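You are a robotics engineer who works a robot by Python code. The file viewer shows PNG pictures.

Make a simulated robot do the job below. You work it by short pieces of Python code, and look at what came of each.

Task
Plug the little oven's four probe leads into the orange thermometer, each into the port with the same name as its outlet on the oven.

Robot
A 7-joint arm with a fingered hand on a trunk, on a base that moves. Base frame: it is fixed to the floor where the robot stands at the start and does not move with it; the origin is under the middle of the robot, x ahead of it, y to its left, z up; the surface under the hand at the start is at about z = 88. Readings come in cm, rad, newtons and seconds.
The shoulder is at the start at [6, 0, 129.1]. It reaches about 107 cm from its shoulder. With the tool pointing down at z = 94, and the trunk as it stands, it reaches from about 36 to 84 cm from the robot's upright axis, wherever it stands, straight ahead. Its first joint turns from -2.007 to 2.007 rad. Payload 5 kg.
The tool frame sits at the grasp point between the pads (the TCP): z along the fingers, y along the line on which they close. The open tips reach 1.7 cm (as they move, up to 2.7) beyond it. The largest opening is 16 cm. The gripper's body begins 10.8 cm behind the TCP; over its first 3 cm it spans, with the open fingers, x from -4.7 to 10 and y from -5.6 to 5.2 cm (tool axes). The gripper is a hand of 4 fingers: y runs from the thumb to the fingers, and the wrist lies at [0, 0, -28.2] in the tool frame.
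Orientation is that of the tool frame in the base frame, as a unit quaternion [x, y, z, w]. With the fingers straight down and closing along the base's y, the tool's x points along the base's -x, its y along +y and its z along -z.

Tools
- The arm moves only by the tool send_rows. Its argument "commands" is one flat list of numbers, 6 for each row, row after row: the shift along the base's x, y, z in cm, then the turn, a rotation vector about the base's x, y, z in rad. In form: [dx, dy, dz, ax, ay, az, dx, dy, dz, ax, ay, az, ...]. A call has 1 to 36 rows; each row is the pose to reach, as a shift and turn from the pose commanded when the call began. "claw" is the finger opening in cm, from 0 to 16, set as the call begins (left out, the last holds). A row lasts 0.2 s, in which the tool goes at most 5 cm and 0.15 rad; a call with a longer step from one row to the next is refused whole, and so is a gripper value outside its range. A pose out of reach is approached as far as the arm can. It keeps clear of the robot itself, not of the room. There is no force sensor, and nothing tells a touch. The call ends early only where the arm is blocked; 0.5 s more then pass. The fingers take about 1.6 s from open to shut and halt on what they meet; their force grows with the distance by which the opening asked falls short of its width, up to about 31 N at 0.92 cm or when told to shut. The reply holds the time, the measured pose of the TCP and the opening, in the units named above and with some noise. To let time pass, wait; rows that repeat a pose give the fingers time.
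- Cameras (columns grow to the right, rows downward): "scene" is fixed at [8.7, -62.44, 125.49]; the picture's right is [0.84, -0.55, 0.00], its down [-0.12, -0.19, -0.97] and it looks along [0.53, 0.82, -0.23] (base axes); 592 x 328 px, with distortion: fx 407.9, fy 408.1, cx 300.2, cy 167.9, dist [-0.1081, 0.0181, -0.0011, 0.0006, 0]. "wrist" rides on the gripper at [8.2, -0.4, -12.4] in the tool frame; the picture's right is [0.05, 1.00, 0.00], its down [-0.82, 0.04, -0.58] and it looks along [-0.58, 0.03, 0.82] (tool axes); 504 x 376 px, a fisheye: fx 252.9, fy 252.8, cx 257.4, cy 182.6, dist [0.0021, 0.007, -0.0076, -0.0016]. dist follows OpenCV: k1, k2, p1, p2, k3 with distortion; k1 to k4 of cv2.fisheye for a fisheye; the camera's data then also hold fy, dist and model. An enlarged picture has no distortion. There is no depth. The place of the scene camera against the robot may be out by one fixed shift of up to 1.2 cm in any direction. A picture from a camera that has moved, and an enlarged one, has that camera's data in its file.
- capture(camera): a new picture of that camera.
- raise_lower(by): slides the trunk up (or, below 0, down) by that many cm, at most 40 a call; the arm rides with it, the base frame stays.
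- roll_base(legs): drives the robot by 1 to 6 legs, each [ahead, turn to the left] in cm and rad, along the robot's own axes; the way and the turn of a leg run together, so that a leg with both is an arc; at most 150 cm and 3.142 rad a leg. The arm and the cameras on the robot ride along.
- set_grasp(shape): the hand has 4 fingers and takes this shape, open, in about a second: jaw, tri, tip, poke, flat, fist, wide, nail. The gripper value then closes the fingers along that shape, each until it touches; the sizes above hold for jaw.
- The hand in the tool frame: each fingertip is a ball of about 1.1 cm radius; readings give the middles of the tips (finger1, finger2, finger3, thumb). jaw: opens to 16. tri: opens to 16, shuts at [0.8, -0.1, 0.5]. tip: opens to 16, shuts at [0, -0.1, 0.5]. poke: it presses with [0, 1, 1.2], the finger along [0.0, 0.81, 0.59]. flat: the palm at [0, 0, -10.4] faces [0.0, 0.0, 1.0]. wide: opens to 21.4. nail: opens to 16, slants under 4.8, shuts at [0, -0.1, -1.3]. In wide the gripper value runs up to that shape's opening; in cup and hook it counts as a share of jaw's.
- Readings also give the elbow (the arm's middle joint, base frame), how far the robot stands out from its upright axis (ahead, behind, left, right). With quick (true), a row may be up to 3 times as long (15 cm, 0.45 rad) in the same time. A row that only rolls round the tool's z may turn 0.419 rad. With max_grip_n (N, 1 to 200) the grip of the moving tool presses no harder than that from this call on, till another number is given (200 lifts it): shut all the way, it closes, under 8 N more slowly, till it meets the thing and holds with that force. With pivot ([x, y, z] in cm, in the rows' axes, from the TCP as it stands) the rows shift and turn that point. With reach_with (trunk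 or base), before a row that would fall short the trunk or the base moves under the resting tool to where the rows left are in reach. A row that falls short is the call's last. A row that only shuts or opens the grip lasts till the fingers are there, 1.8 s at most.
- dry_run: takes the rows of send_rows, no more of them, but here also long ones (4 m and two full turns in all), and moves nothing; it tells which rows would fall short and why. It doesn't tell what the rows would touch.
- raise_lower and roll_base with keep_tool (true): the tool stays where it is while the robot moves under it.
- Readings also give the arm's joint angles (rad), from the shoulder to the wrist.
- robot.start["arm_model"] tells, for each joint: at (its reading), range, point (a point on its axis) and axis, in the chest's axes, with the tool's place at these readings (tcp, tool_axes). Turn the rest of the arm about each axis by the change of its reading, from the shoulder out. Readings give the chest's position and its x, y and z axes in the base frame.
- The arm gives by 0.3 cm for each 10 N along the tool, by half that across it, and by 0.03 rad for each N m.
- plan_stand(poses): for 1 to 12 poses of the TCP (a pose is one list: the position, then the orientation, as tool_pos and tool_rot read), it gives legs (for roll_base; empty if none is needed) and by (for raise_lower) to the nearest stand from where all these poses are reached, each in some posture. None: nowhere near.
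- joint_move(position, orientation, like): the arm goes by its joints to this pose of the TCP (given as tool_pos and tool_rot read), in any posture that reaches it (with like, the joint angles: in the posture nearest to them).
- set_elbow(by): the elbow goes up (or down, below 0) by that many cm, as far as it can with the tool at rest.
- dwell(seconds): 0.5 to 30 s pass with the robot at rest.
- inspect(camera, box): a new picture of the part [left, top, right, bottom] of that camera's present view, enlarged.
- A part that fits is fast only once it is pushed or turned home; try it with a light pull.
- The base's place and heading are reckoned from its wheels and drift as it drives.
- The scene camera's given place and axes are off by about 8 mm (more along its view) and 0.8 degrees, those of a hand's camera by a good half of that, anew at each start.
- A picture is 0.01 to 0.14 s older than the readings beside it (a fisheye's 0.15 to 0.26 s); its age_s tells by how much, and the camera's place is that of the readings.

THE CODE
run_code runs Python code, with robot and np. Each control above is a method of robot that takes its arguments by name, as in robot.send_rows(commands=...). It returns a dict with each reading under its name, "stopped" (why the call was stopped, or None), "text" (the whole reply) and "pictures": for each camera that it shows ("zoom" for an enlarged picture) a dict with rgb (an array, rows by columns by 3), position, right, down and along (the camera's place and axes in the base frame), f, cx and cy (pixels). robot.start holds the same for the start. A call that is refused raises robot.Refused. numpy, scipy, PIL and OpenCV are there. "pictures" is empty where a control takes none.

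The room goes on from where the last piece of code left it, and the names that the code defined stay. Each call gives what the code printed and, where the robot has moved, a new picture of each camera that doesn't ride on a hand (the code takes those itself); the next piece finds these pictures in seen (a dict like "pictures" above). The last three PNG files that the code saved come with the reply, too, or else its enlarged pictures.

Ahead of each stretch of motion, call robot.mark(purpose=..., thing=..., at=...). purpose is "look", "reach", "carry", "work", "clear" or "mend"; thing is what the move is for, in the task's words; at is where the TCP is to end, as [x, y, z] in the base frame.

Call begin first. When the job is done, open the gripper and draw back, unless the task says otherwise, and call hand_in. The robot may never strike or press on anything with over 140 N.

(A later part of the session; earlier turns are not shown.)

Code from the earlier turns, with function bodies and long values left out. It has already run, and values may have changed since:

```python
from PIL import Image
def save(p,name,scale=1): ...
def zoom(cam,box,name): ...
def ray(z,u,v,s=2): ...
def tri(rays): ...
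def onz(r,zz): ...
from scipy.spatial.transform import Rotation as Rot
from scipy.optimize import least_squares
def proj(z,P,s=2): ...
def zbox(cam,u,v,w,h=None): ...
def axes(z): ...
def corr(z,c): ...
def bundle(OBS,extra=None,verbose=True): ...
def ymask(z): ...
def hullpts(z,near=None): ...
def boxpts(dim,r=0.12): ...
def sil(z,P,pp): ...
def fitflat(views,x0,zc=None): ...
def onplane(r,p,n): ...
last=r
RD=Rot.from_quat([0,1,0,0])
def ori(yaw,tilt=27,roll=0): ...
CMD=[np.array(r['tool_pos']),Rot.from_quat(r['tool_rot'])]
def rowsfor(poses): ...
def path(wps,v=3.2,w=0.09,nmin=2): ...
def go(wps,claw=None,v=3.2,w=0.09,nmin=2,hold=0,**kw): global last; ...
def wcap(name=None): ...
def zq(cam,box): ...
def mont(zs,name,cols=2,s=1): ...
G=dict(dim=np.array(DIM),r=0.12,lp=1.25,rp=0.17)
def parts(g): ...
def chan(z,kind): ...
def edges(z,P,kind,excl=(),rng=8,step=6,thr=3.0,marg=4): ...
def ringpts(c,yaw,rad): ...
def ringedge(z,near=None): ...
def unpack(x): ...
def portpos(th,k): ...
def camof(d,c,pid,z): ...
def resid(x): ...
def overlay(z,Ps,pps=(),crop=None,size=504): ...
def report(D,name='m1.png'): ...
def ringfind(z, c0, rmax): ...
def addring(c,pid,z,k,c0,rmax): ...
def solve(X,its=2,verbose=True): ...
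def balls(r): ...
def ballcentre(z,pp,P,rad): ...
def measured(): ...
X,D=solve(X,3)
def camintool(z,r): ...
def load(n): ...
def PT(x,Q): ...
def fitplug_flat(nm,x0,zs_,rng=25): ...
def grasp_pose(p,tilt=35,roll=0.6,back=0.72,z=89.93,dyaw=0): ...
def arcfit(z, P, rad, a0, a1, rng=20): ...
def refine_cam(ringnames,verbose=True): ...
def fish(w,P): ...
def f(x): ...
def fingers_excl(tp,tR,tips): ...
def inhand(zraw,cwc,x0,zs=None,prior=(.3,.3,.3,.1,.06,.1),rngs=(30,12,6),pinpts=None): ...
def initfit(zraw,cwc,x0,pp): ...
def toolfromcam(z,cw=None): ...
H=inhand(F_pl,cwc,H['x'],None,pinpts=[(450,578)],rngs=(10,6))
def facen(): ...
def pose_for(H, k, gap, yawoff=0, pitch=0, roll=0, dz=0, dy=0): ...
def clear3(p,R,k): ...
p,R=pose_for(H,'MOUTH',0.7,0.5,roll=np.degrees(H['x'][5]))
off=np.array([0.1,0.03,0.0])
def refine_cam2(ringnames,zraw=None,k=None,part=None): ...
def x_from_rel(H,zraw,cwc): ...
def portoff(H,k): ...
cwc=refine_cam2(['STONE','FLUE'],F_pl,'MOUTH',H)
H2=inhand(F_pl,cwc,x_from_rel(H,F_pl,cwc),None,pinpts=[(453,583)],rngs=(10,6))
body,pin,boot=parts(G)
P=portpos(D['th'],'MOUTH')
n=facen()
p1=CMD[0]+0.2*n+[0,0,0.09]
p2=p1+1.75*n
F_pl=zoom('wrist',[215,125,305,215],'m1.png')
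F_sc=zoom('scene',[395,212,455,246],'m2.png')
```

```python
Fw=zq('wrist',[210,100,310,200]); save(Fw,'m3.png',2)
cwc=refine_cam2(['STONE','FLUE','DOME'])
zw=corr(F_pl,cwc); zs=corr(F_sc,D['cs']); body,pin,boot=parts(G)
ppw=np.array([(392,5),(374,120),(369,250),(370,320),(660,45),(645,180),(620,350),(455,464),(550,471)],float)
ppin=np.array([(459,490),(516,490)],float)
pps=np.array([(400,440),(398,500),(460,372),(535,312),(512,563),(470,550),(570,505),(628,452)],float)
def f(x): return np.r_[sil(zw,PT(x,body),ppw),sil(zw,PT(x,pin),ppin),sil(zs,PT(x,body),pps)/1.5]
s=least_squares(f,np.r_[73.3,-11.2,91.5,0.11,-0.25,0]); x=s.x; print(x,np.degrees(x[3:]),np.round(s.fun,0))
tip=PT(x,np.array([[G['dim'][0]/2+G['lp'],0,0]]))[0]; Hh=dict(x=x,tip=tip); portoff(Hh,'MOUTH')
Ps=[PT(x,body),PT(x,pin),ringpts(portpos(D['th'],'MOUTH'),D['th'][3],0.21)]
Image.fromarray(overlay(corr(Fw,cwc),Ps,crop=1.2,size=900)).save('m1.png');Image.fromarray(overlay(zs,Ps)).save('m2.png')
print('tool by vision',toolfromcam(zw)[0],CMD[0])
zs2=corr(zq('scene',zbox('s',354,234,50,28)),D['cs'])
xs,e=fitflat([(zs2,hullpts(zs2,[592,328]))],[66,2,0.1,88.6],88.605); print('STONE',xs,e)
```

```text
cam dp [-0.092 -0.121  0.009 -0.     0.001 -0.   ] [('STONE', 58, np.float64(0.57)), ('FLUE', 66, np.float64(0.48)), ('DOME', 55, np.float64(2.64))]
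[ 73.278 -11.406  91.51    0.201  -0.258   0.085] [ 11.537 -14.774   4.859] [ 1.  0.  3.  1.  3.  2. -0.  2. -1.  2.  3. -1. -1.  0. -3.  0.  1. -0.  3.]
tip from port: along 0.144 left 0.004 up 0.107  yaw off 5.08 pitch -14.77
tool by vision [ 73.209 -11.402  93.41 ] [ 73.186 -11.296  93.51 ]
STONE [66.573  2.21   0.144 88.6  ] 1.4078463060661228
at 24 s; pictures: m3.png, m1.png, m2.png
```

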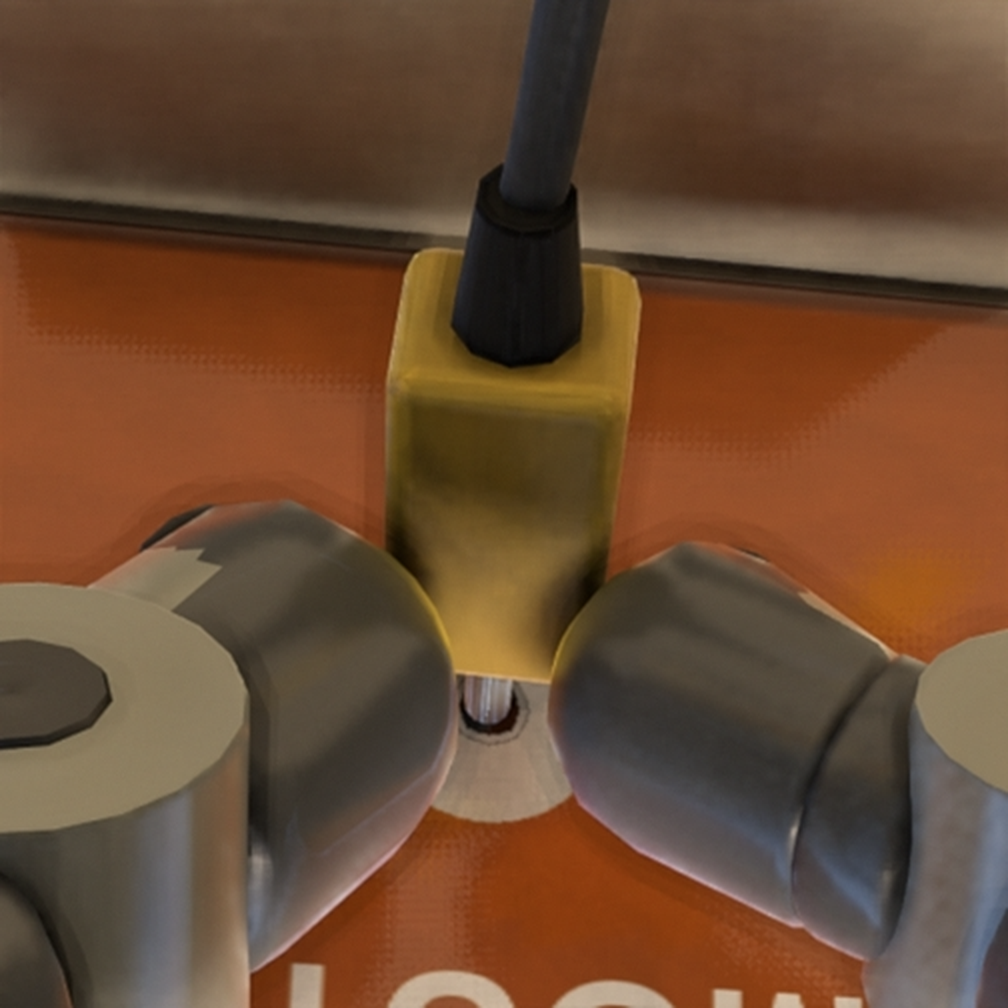

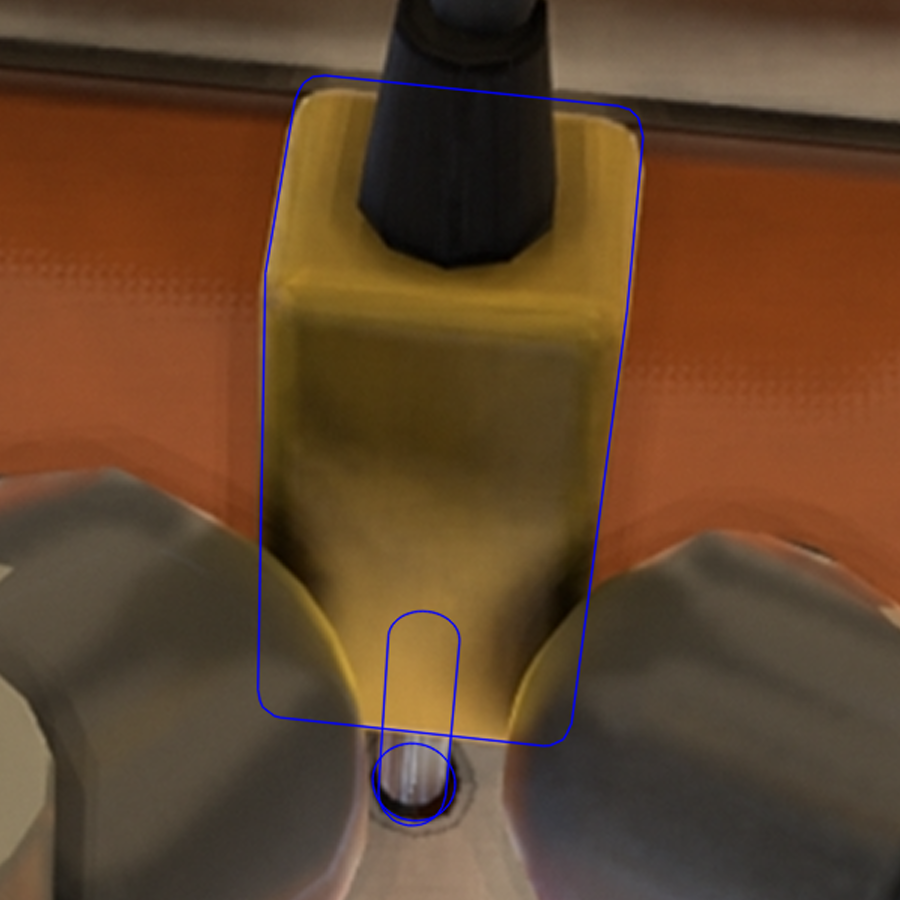

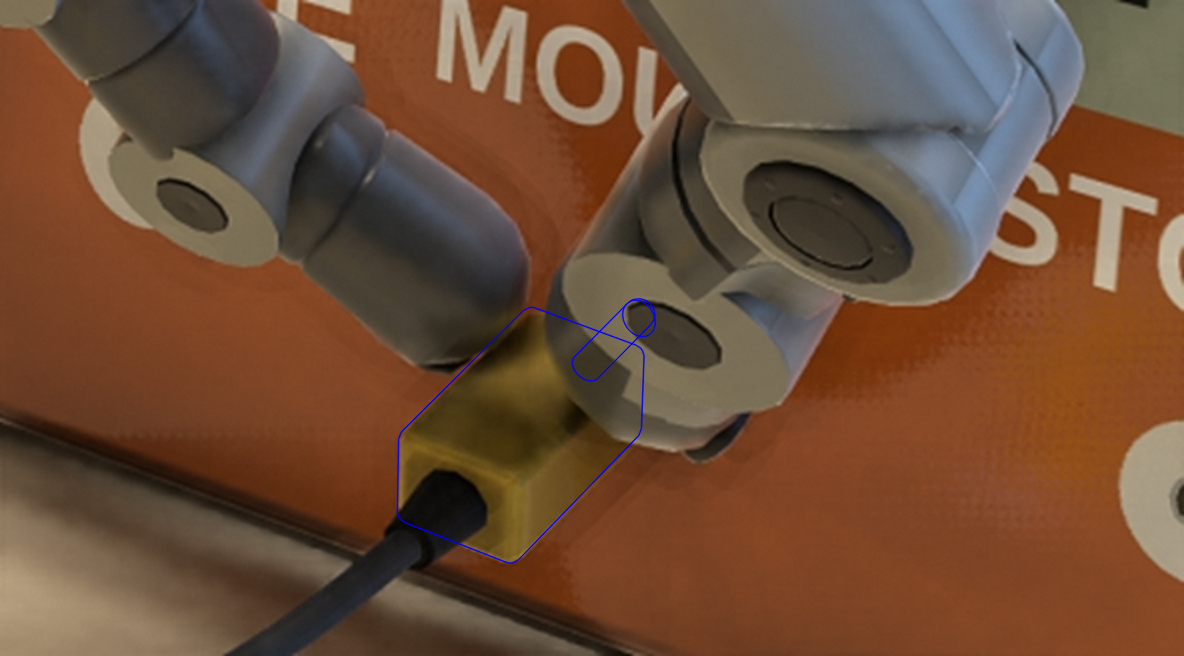

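```python
robot.mark(purpose='mend',thing='MOUTH probe plug',at=[71.3,-11.6,92.0])
r=go([(CMD[0]-0.45*n+[0,0,-0.15],CMD[1]),(CMD[0]-1.9*n+[0,0,-1.4],CMD[1])],v=0.6,hold=1)
Fw=zoom('wrist',[210,100,310,200],'m1.png')
F_sc=zoom('scene',[375,215,455,271],'m2.png')
```

```text
7 rows t 25.6 stopped None pos [71.25, -11.45, 92.16] err [-0.048  0.06   0.05 ] roterr deg [-0.036 -0.128  0.156] open 0.74 tips [[3.0, 12.1, -1.21], [-0.02, 1.48, 0.61], [-3.01, 11.89, -1.08], [-0.02, -1.6, 0.42]]
at 26 s; pictures: scene, m1.png, m2.png
```

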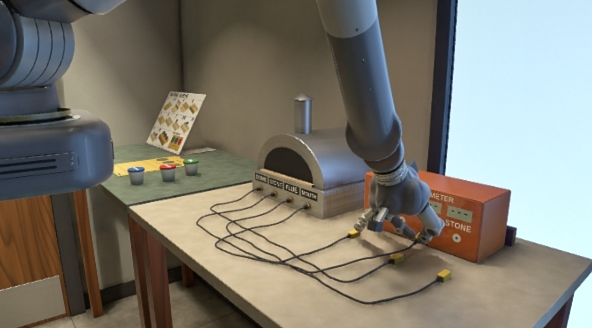

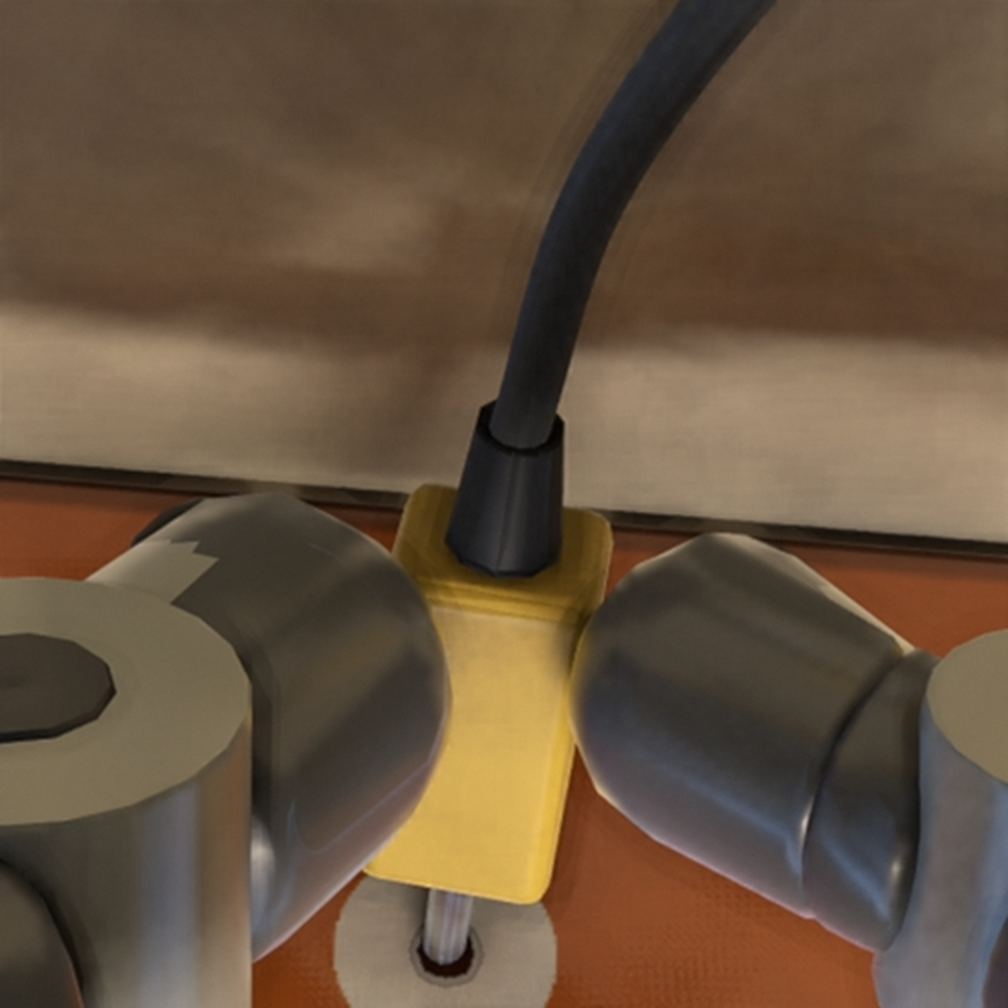

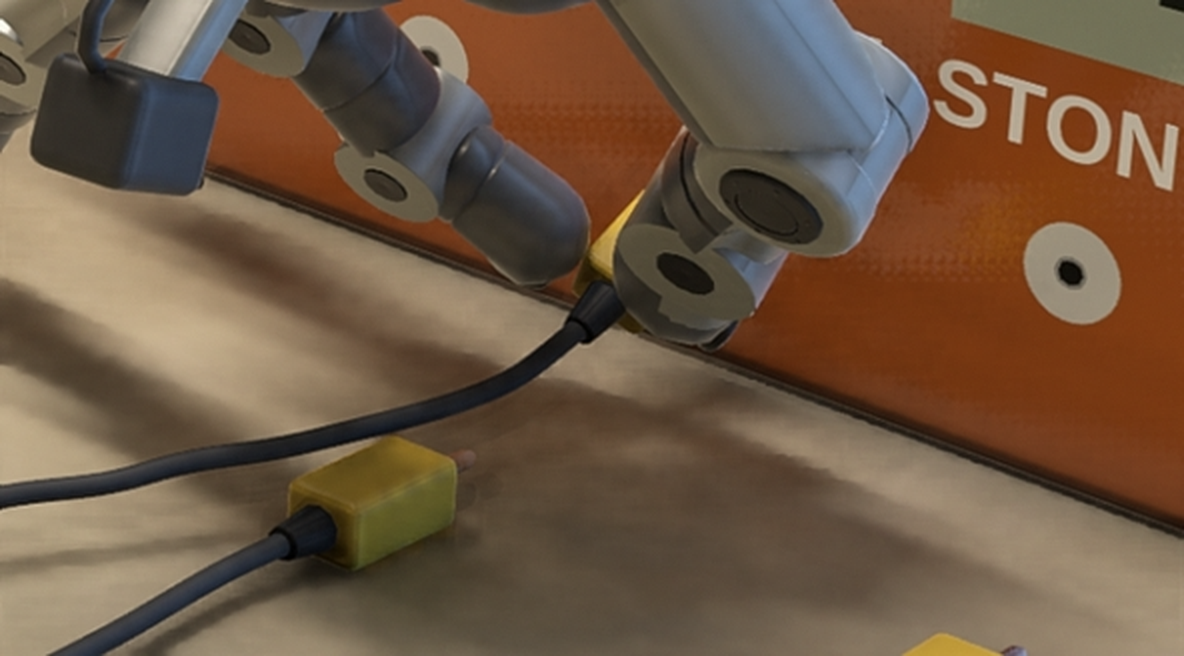

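```python
cwc=refine_cam2(['STONE','FLUE'])
Fw2=zq('wrist',[215,140,305,230]); Fs2=zq('scene',[400,222,440,245])
save(Fw2,'m1.png',2); save(Fs2,'m2.png',2)
zw=corr(Fw,cwc); zs=corr(F_sc,D['cs'])
ppw=np.array([(425,485),(405,510),(393,552),(580,507),(611,530),(607,590),(572,755),(550,885),(530,905),(480,897),(420,888),(368,875)],float)
ppin=np.array([(428,905),(424,945),(471,905),(468,945)],float)
pps=np.array([(575,287),(590,245),(635,198),(632,332)],float)
def f(x): return np.r_[sil(zw,PT(x,body),ppw),sil(zw,PT(x,pin),ppin),sil(zs,PT(x,body),pps)/1.5]
s=least_squares(f,np.r_[73.3,-11.2,91.3,0.15,-0.35,0]); x=s.x; print(x,np.degrees(x[3:]),np.round(s.fun,0))
tip=PT(x,np.array([[G['dim'][0]/2+G['lp'],0,0]]))[0]; Hh=dict(x=x,tip=tip); portoff(Hh,'MOUTH')
Ps=[PT(x,body),PT(x,pin),ringpts(portpos(D['th'],'MOUTH'),D['th'][3],0.21)]
Image.fromarray(overlay(corr(Fw2,cwc),Ps)).save('m1.png');Image.fromarray(overlay(corr(Fs2,D['cs']),Ps)).save('m2.png')
tp,tR=toolfromcam(zw); print('tool by vision',tp,CMD[0])
Rp=Rot.from_euler('ZYX',x[3:]); print([Rp.inv().apply(tp+tR.apply(last['fingertips'][i])-x[:3]) for i in (1,3)])
```

```text
cam dp [-0.008 -0.208 -0.132  0.    -0.002 -0.   ] [('STONE', 63, np.float64(48.59)), ('FLUE', 68, np.float64(0.55))]
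[ 73.249 -11.267  90.964   0.13   -0.435   0.147] [  7.437 -24.898   8.4  ] [-1. -0.  1.  2. -1.  3. -2.  0.  0.  1.  2. -2.  1.  0. -1.  2. -0.  1. -1. -3.]
tip from port: along -0.031 left -0.056 up 0.037  yaw off 0.98 pitch -24.9
tool by vision [ 71.165 -11.598  92.057] [ 71.298 -11.51   92.11 ]
[array([-1.399,  1.617,  1.094]), array([-1.273, -1.414,  1.658])]
at 26 s; pictures: m1.png, m2.png
```

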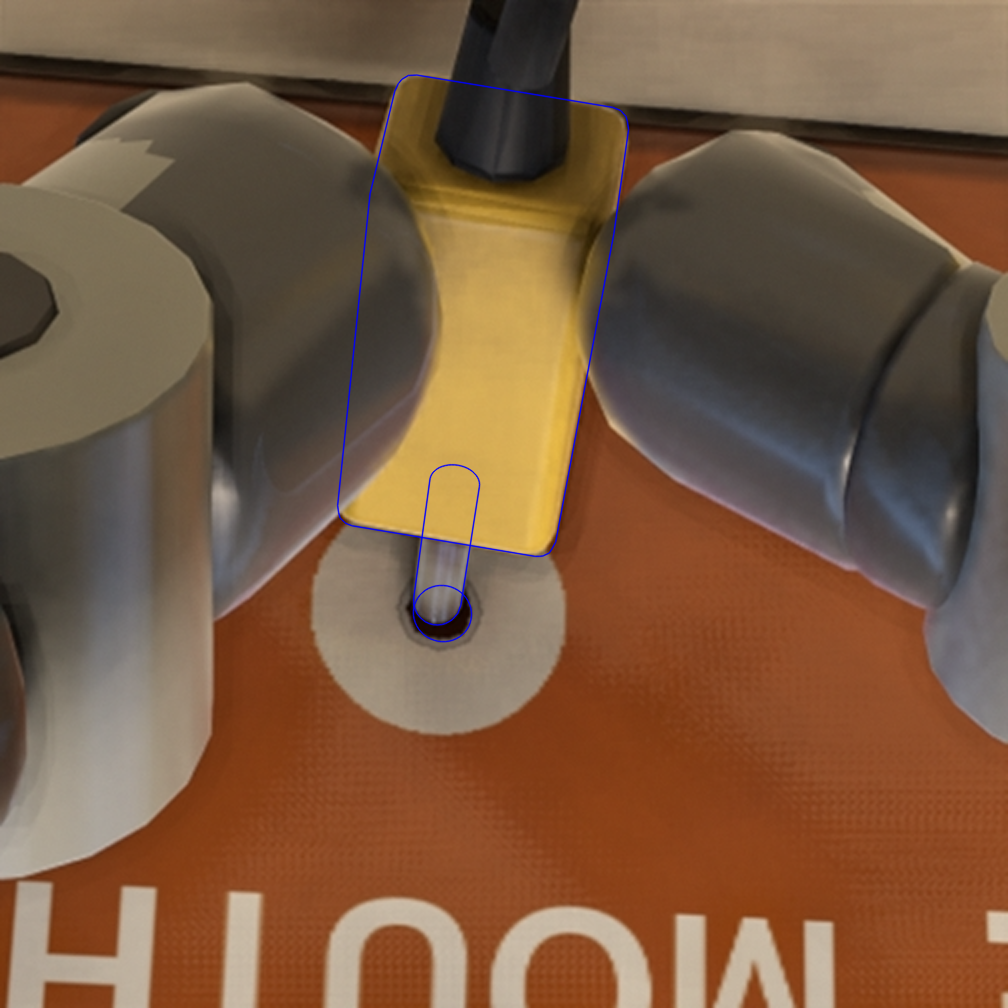

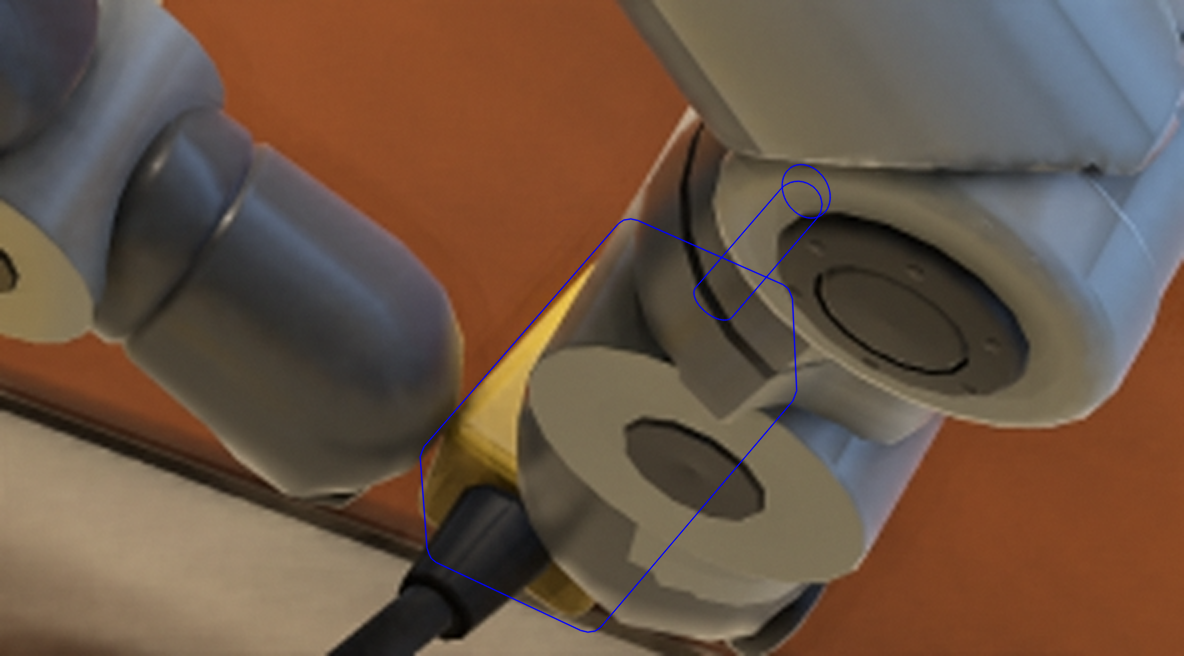

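```python
Fw3=zq('wrist',[215,130,305,220]); Fs3=zq('scene',[395,220,445,250])
save(Fw3,'m1.png',2); save(Fs3,'m2.png',2)
print(Fw3['position'],Fw2['position'],Fw['position'],Fw3['age_s'],Fw2['age_s'],Fw['age_s'])
```

```text
[ 57.84 -14.52  97.5 ] [ 57.84 -14.52  97.5 ] [ 57.84 -14.52  97.5 ] 0.197 0.197 0.197
at 26 s; pictures: m1.png, m2.png
```

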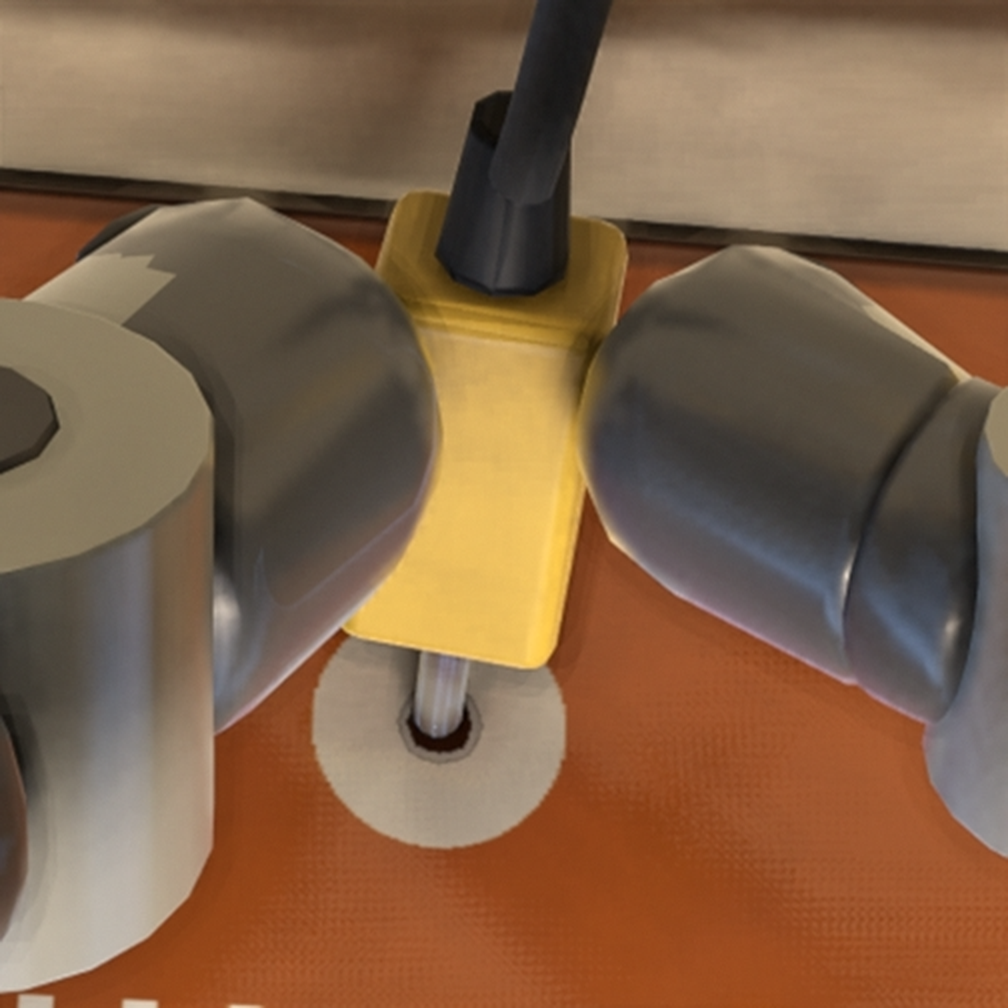

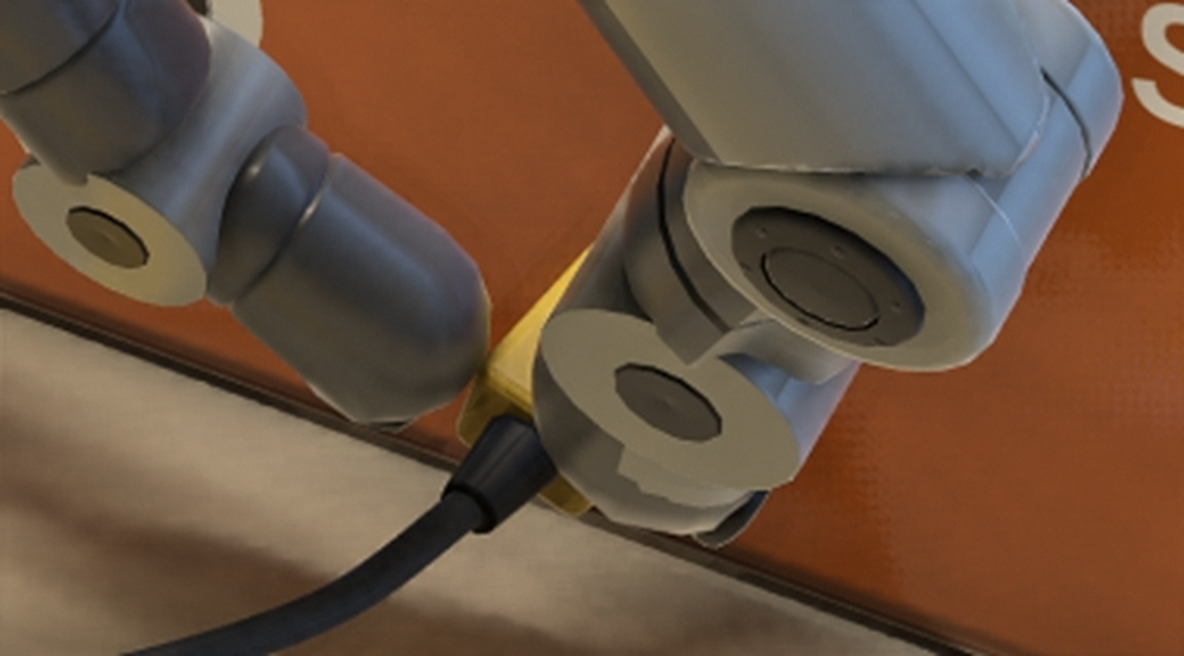

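```python
def regrip_pose(x,yawrel=6,tiltrel=30,back=0.62,up=0.0,rollrel=0):
    Rp=Rot.from_euler('ZYX',x[3:6]); R=Rp*ori(yawrel,tiltrel,rollrel)
    return x[:3]+Rp.apply([-back,0,up])-R.apply([0,-0.08,0.5]),R
xh=x.copy(); xh[5]=np.radians(6)
p,R=regrip_pose(xh); print(p,np.degrees((R*RD.inv()).as_euler('ZXY')))
for q in ([3,12.43,-1.45],[3,10.9,-0.3],[-3,10.9,-0.3],[9.5,-2,-11.5],[10.8,-2,-13.3],[10.8,1.2,-13.3]): print(q,p+R.apply(q))
print(robot.dry_run(commands=rowsfor([(p,R)]))['text'])
off=np.array([0.0,0.0,-0.05])
robot.mark(purpose='mend',thing='MOUTH probe plug',at=[float(v) for v in p])
r=go([(CMD[0]+[0,0,0.1],CMD[1]),(p-off,R)],claw=2.9,v=0.6,w=0.07,hold=1)
Fw=zoom('wrist',[210,125,310,225],'m1.png')
F_sc=zoom('scene',[385,220,455,260],'m2.png')
print(r['joint angles'])
```

```text
[ 72.277 -11.386  90.99 ] [ 15.413   2.882 -55.414]
[3, 12.43, -1.45] [66.163 -0.109 89.971]
[3, 10.9, -0.3] [67.473 -1.298 89.242]
[-3, 10.9, -0.3] [70.823 -0.633 94.175]
[9.5, -2, -11.5] [ 58.465 -17.199  89.598]
[10.8, -2, -13.3] [ 56.324 -17.786  89.55 ]
[10.8, 1.2, -13.3] [ 55.475 -14.705  89.711]
every row is in reach
fingertips at the last pose, as now bent (base frame): [[66.5, -0.3, 89.8], [72.4, -9.8, 90.7], [70.1, 0.2, 94.6], [73.1, -12.8, 90.6]]
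9 rows t 28.0 stopped None pos [72.31, -11.21, 90.96] err [ 0.033  0.176 -0.08 ] roterr deg [ 0.141 -0.154 -0.084] open 2.84 tips [[3.02, 12.44, -1.54], [0.01, 2.5, 0.64], [-3.04, 12.42, -1.55], [-0.02, -2.69, 0.36]]
[1.168, 1.431, 0.899, 1.876, -0.122, -0.363, -2.611]
at 28 s; pictures: scene, m1.png, m2.png
```

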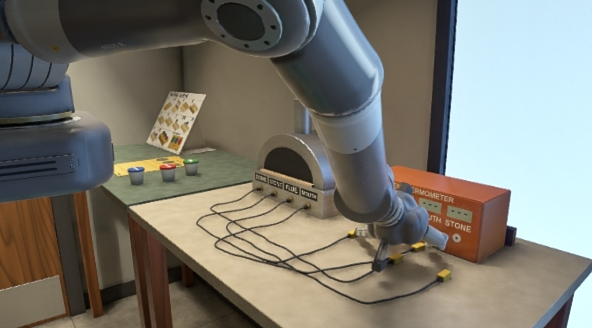

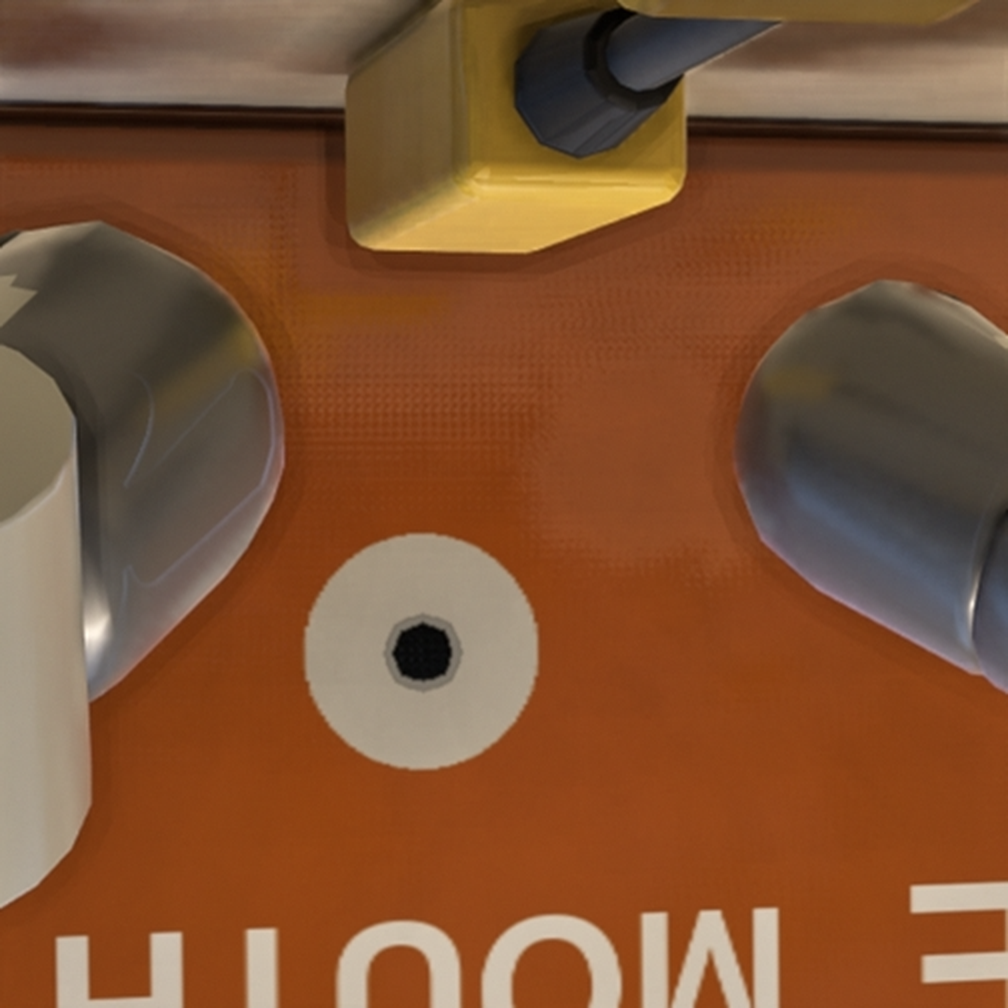

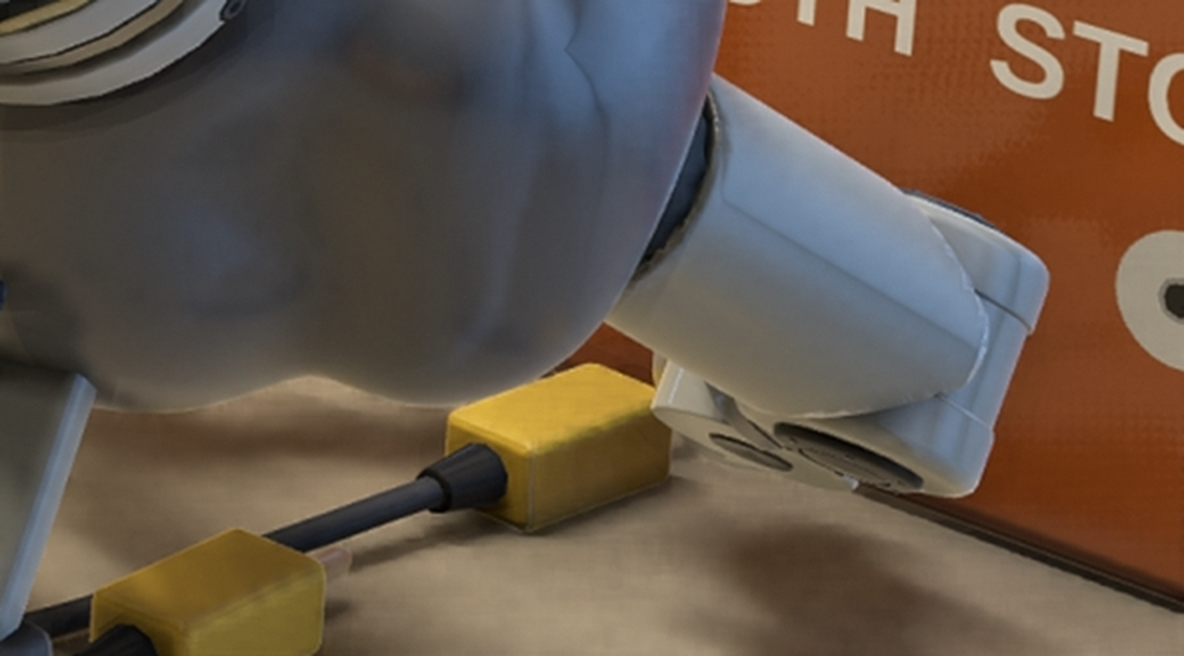

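```python
w=wcap('w.png')
zs=corr(F_sc,D['cs'])
x,e=fitflat([(zs,hullpts(zs,[560,445]))],[72.5,-11,0.0,88.6],88.605); print(x,e)
cwc=refine_cam2(['MOUTH'])
Fw=zq('wrist',[220,95,310,185]); zw=corr(Fw,cwc)
xm,ims=fitplug_flat('MOUTH',x[:3],[(zs,[]),(zw,[])],12); D['pl']['MOUTH']=xm
mont(ims,'m1.png',2)
z=zoom('scene',[320,215,440,285],'m2.png')
```

```text
[ 72.869 -11.158   0.011  88.6  ] 1.5340012907197746
cam dp [-0.078 -0.094  0.166  0.    -0.     0.   ] [('MOUTH', 67, np.float64(0.49))]
MOUTH [ 72.946 -11.133   0.025] yaw deg 1.4118832439236637 1.4850593611688052 [79, 100]
at 28 s; pictures: w.png, m1.png, m2.png
```

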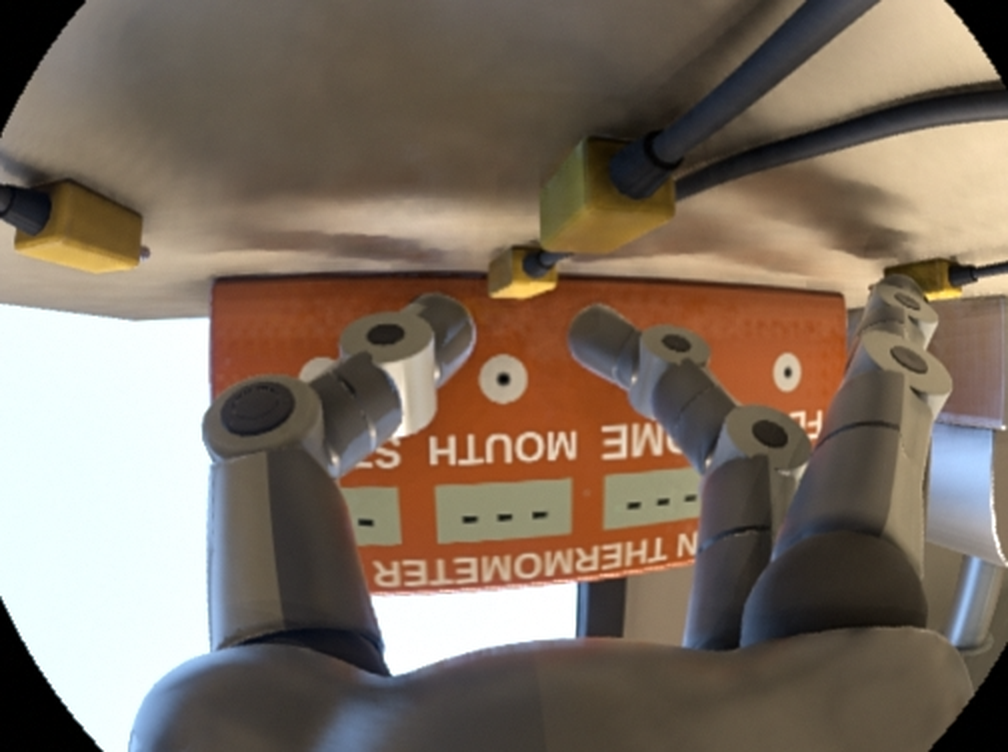

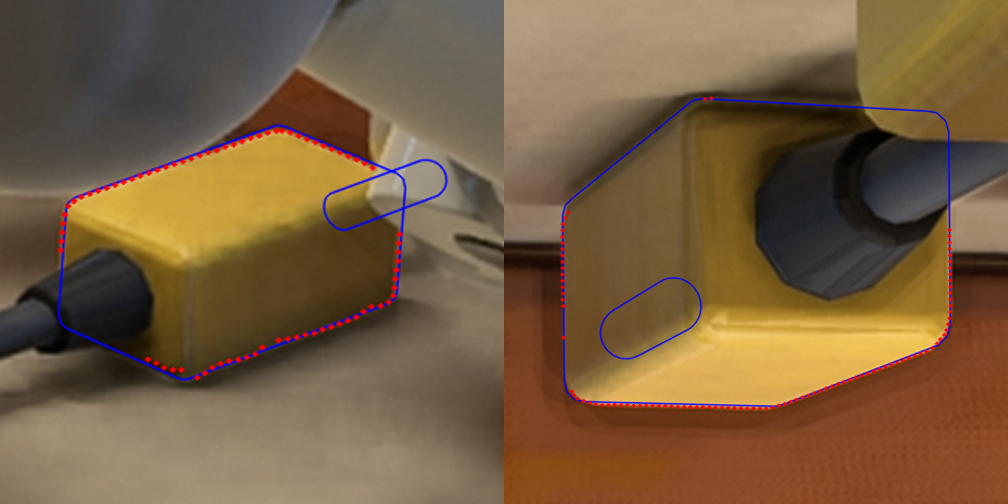

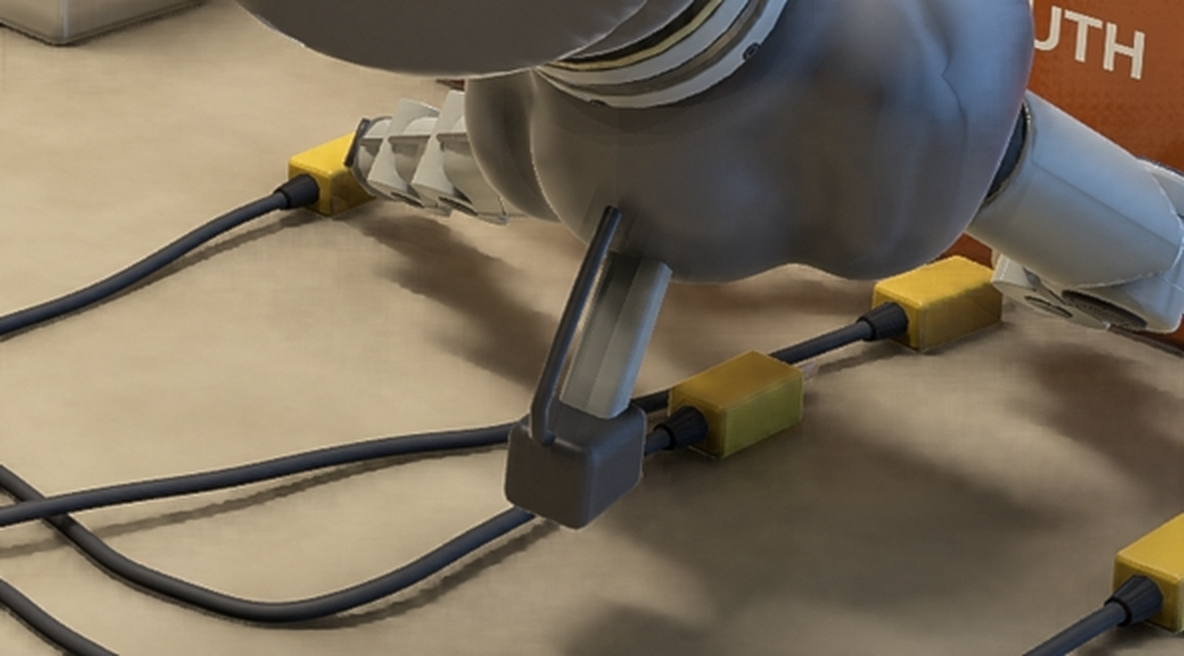

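```python
c,R=grasp_pose(D['pl']['MOUTH'],tilt=22,roll=0,back=0.55,z=89.87,dyaw=7); print(c)
off=np.array([0.08,0.08,0])
robot.mark(purpose='mend',thing='MOUTH probe plug',at=[float(v) for v in c])
r=go([(c-off+[0,0,1.3],R),(c-off,R)],v=0.8,w=0.11,hold=1)
Fw=zoom('wrist',[215,125,305,215],'m1.png')
F_sc=zoom('scene',[385,228,445,262],'m2.png')
w=wcap('w.png')
```

```text
[ 72.167 -11.029  89.87 ]
11 rows t 30.3 stopped None pos [72.22, -11.2, 89.95] err [ 0.133 -0.091  0.08 ] roterr deg [-0.21  -0.207 -0.046] open 2.87 tips [[3.02, 12.44, -1.54], [0.01, 2.5, 0.64], [-3.04, 12.42, -1.55], [-0.02, -2.69, 0.36]]
at 30 s; pictures: scene, m1.png, m2.png, w.png
```

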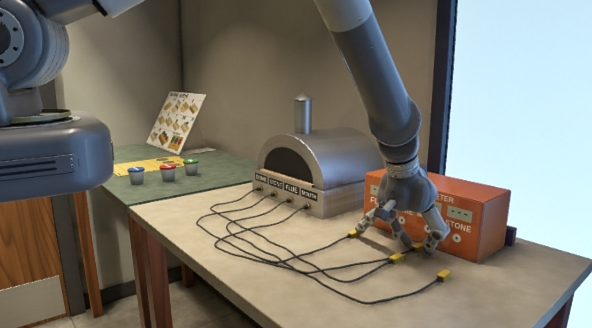

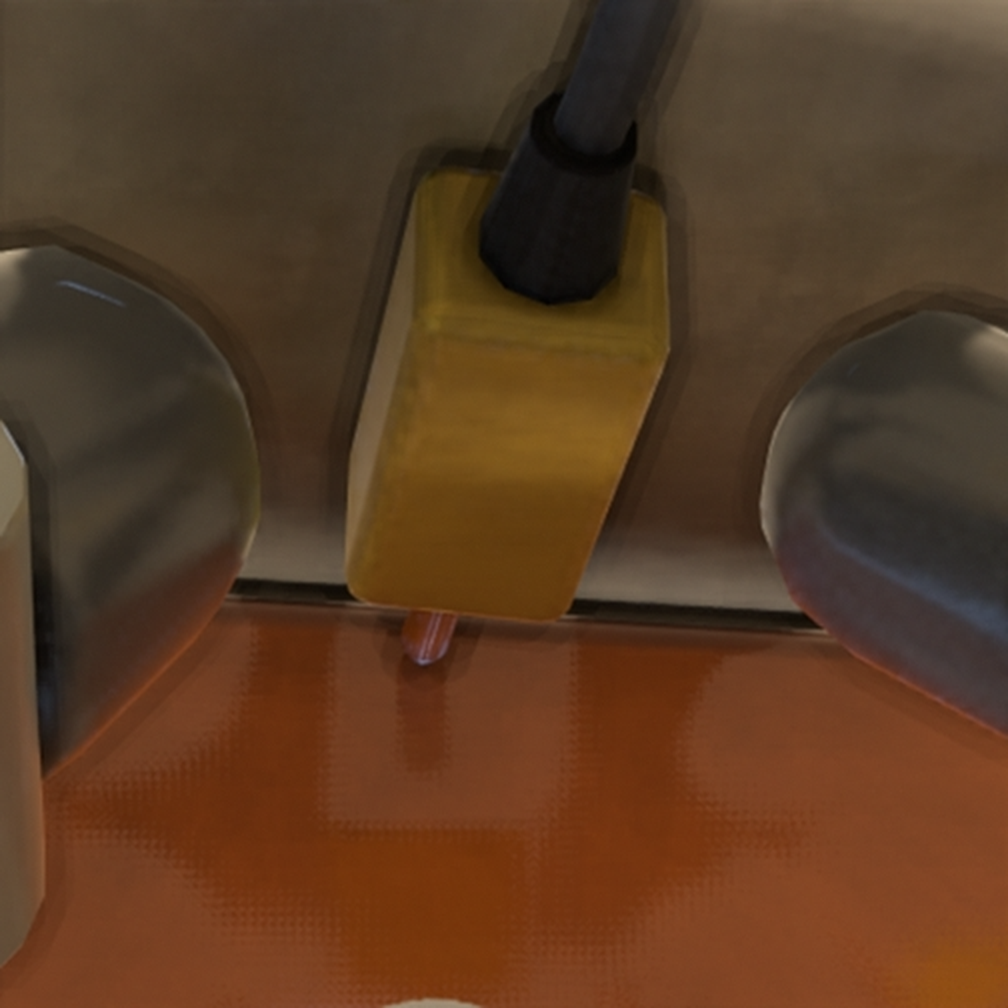

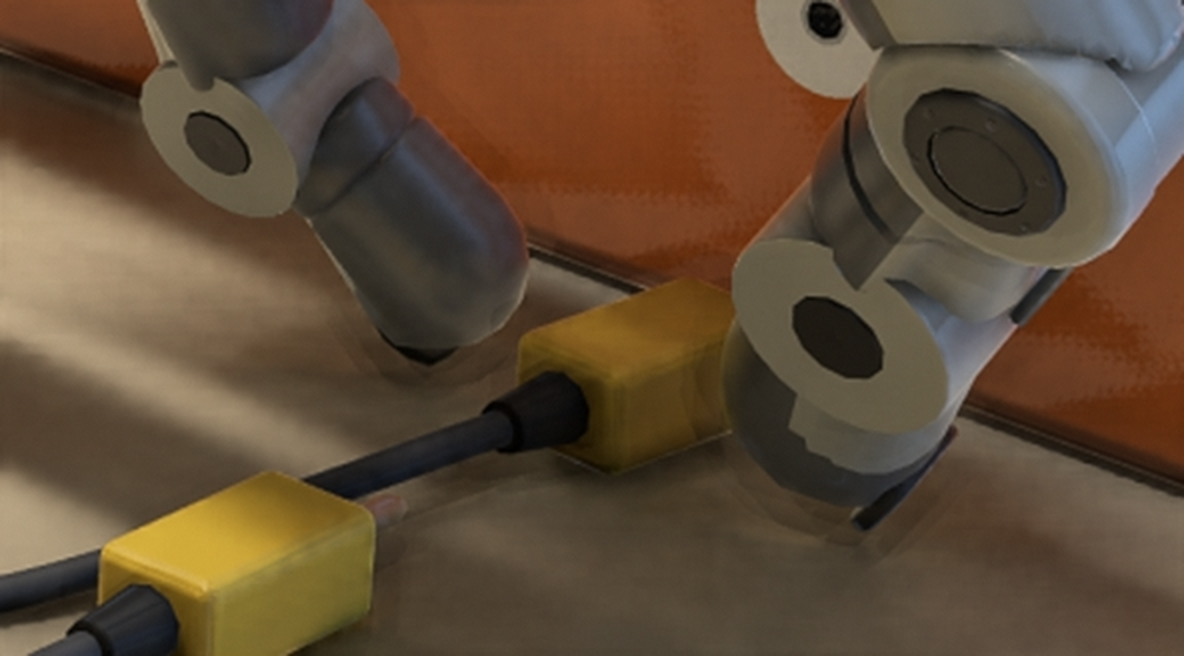

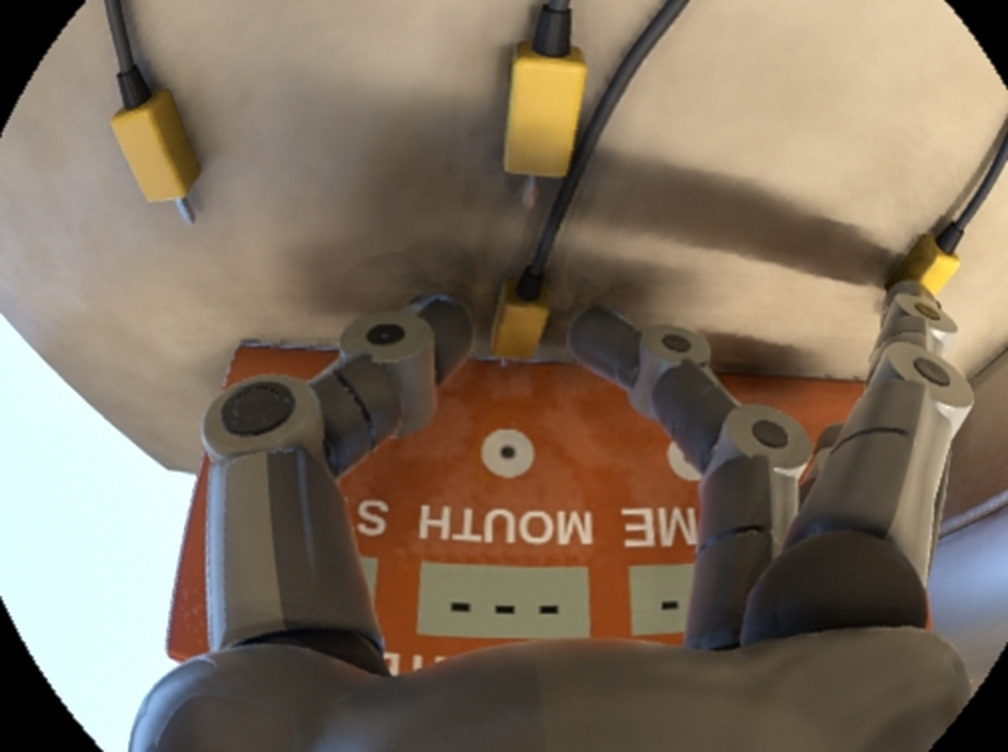

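```python
cwc=refine_cam2(['MOUTH'])
z3=corr(zq('wrist',zbox('w',272,58,90)),cwc); z3s=corr(zq('scene',zbox('s',397,259,50,28)),D['cs'])
x3,ims=fitplug_flat('DOME',D['pl']['DOME'],[(z3,[]),(z3s,[])],25); D['pl']['DOME']=x3
r=go([(CMD[0],CMD[1])],claw=0.9,max_grip_n=6,nmin=1)
r=go([(CMD[0]+[-0.1,0,1.0],CMD[1]),(CMD[0]+[-0.9,-0.1,2.5],CMD[1])],v=0.9,hold=1)
Fw=zoom('wrist',[215,125,305,215],'m1.png')
F_sc=zoom('scene',[380,218,440,252],'m2.png')
```

```text
cam dp [ 0.034  0.111 -0.091 -0.     0.    -0.   ] [('MOUTH', 68, np.float64(0.55))]
DOME [ 65.219 -12.242   0.115] yaw deg 6.574678868144666 1.5506709920699995 [290, 78]
1 rows t 31.8 stopped None pos [72.15, -11.24, 90.05] err [ 0.063 -0.131  0.18 ] roterr deg [-0.344 -0.217  0.045] open 1.21 tips [[2.97, 11.2, -0.46], [-0.05, 1.48, 0.6], [-2.99, 11.19, -0.5], [-0.07, -1.98, 0.37]]
6 rows t 33.2 stopped None pos [71.4, -11.04, 92.25] err [ 0.213  0.169 -0.12 ] roterr deg [ 0.118 -0.07   0.021] open 0.92 tips [[3.03, 12.42, -1.4], [-0.05, 1.48, 0.6], [-3.02, 12.31, -1.35], [-0.04, -1.82, 0.37]]
at 33 s; pictures: scene, m1.png, m2.png
```

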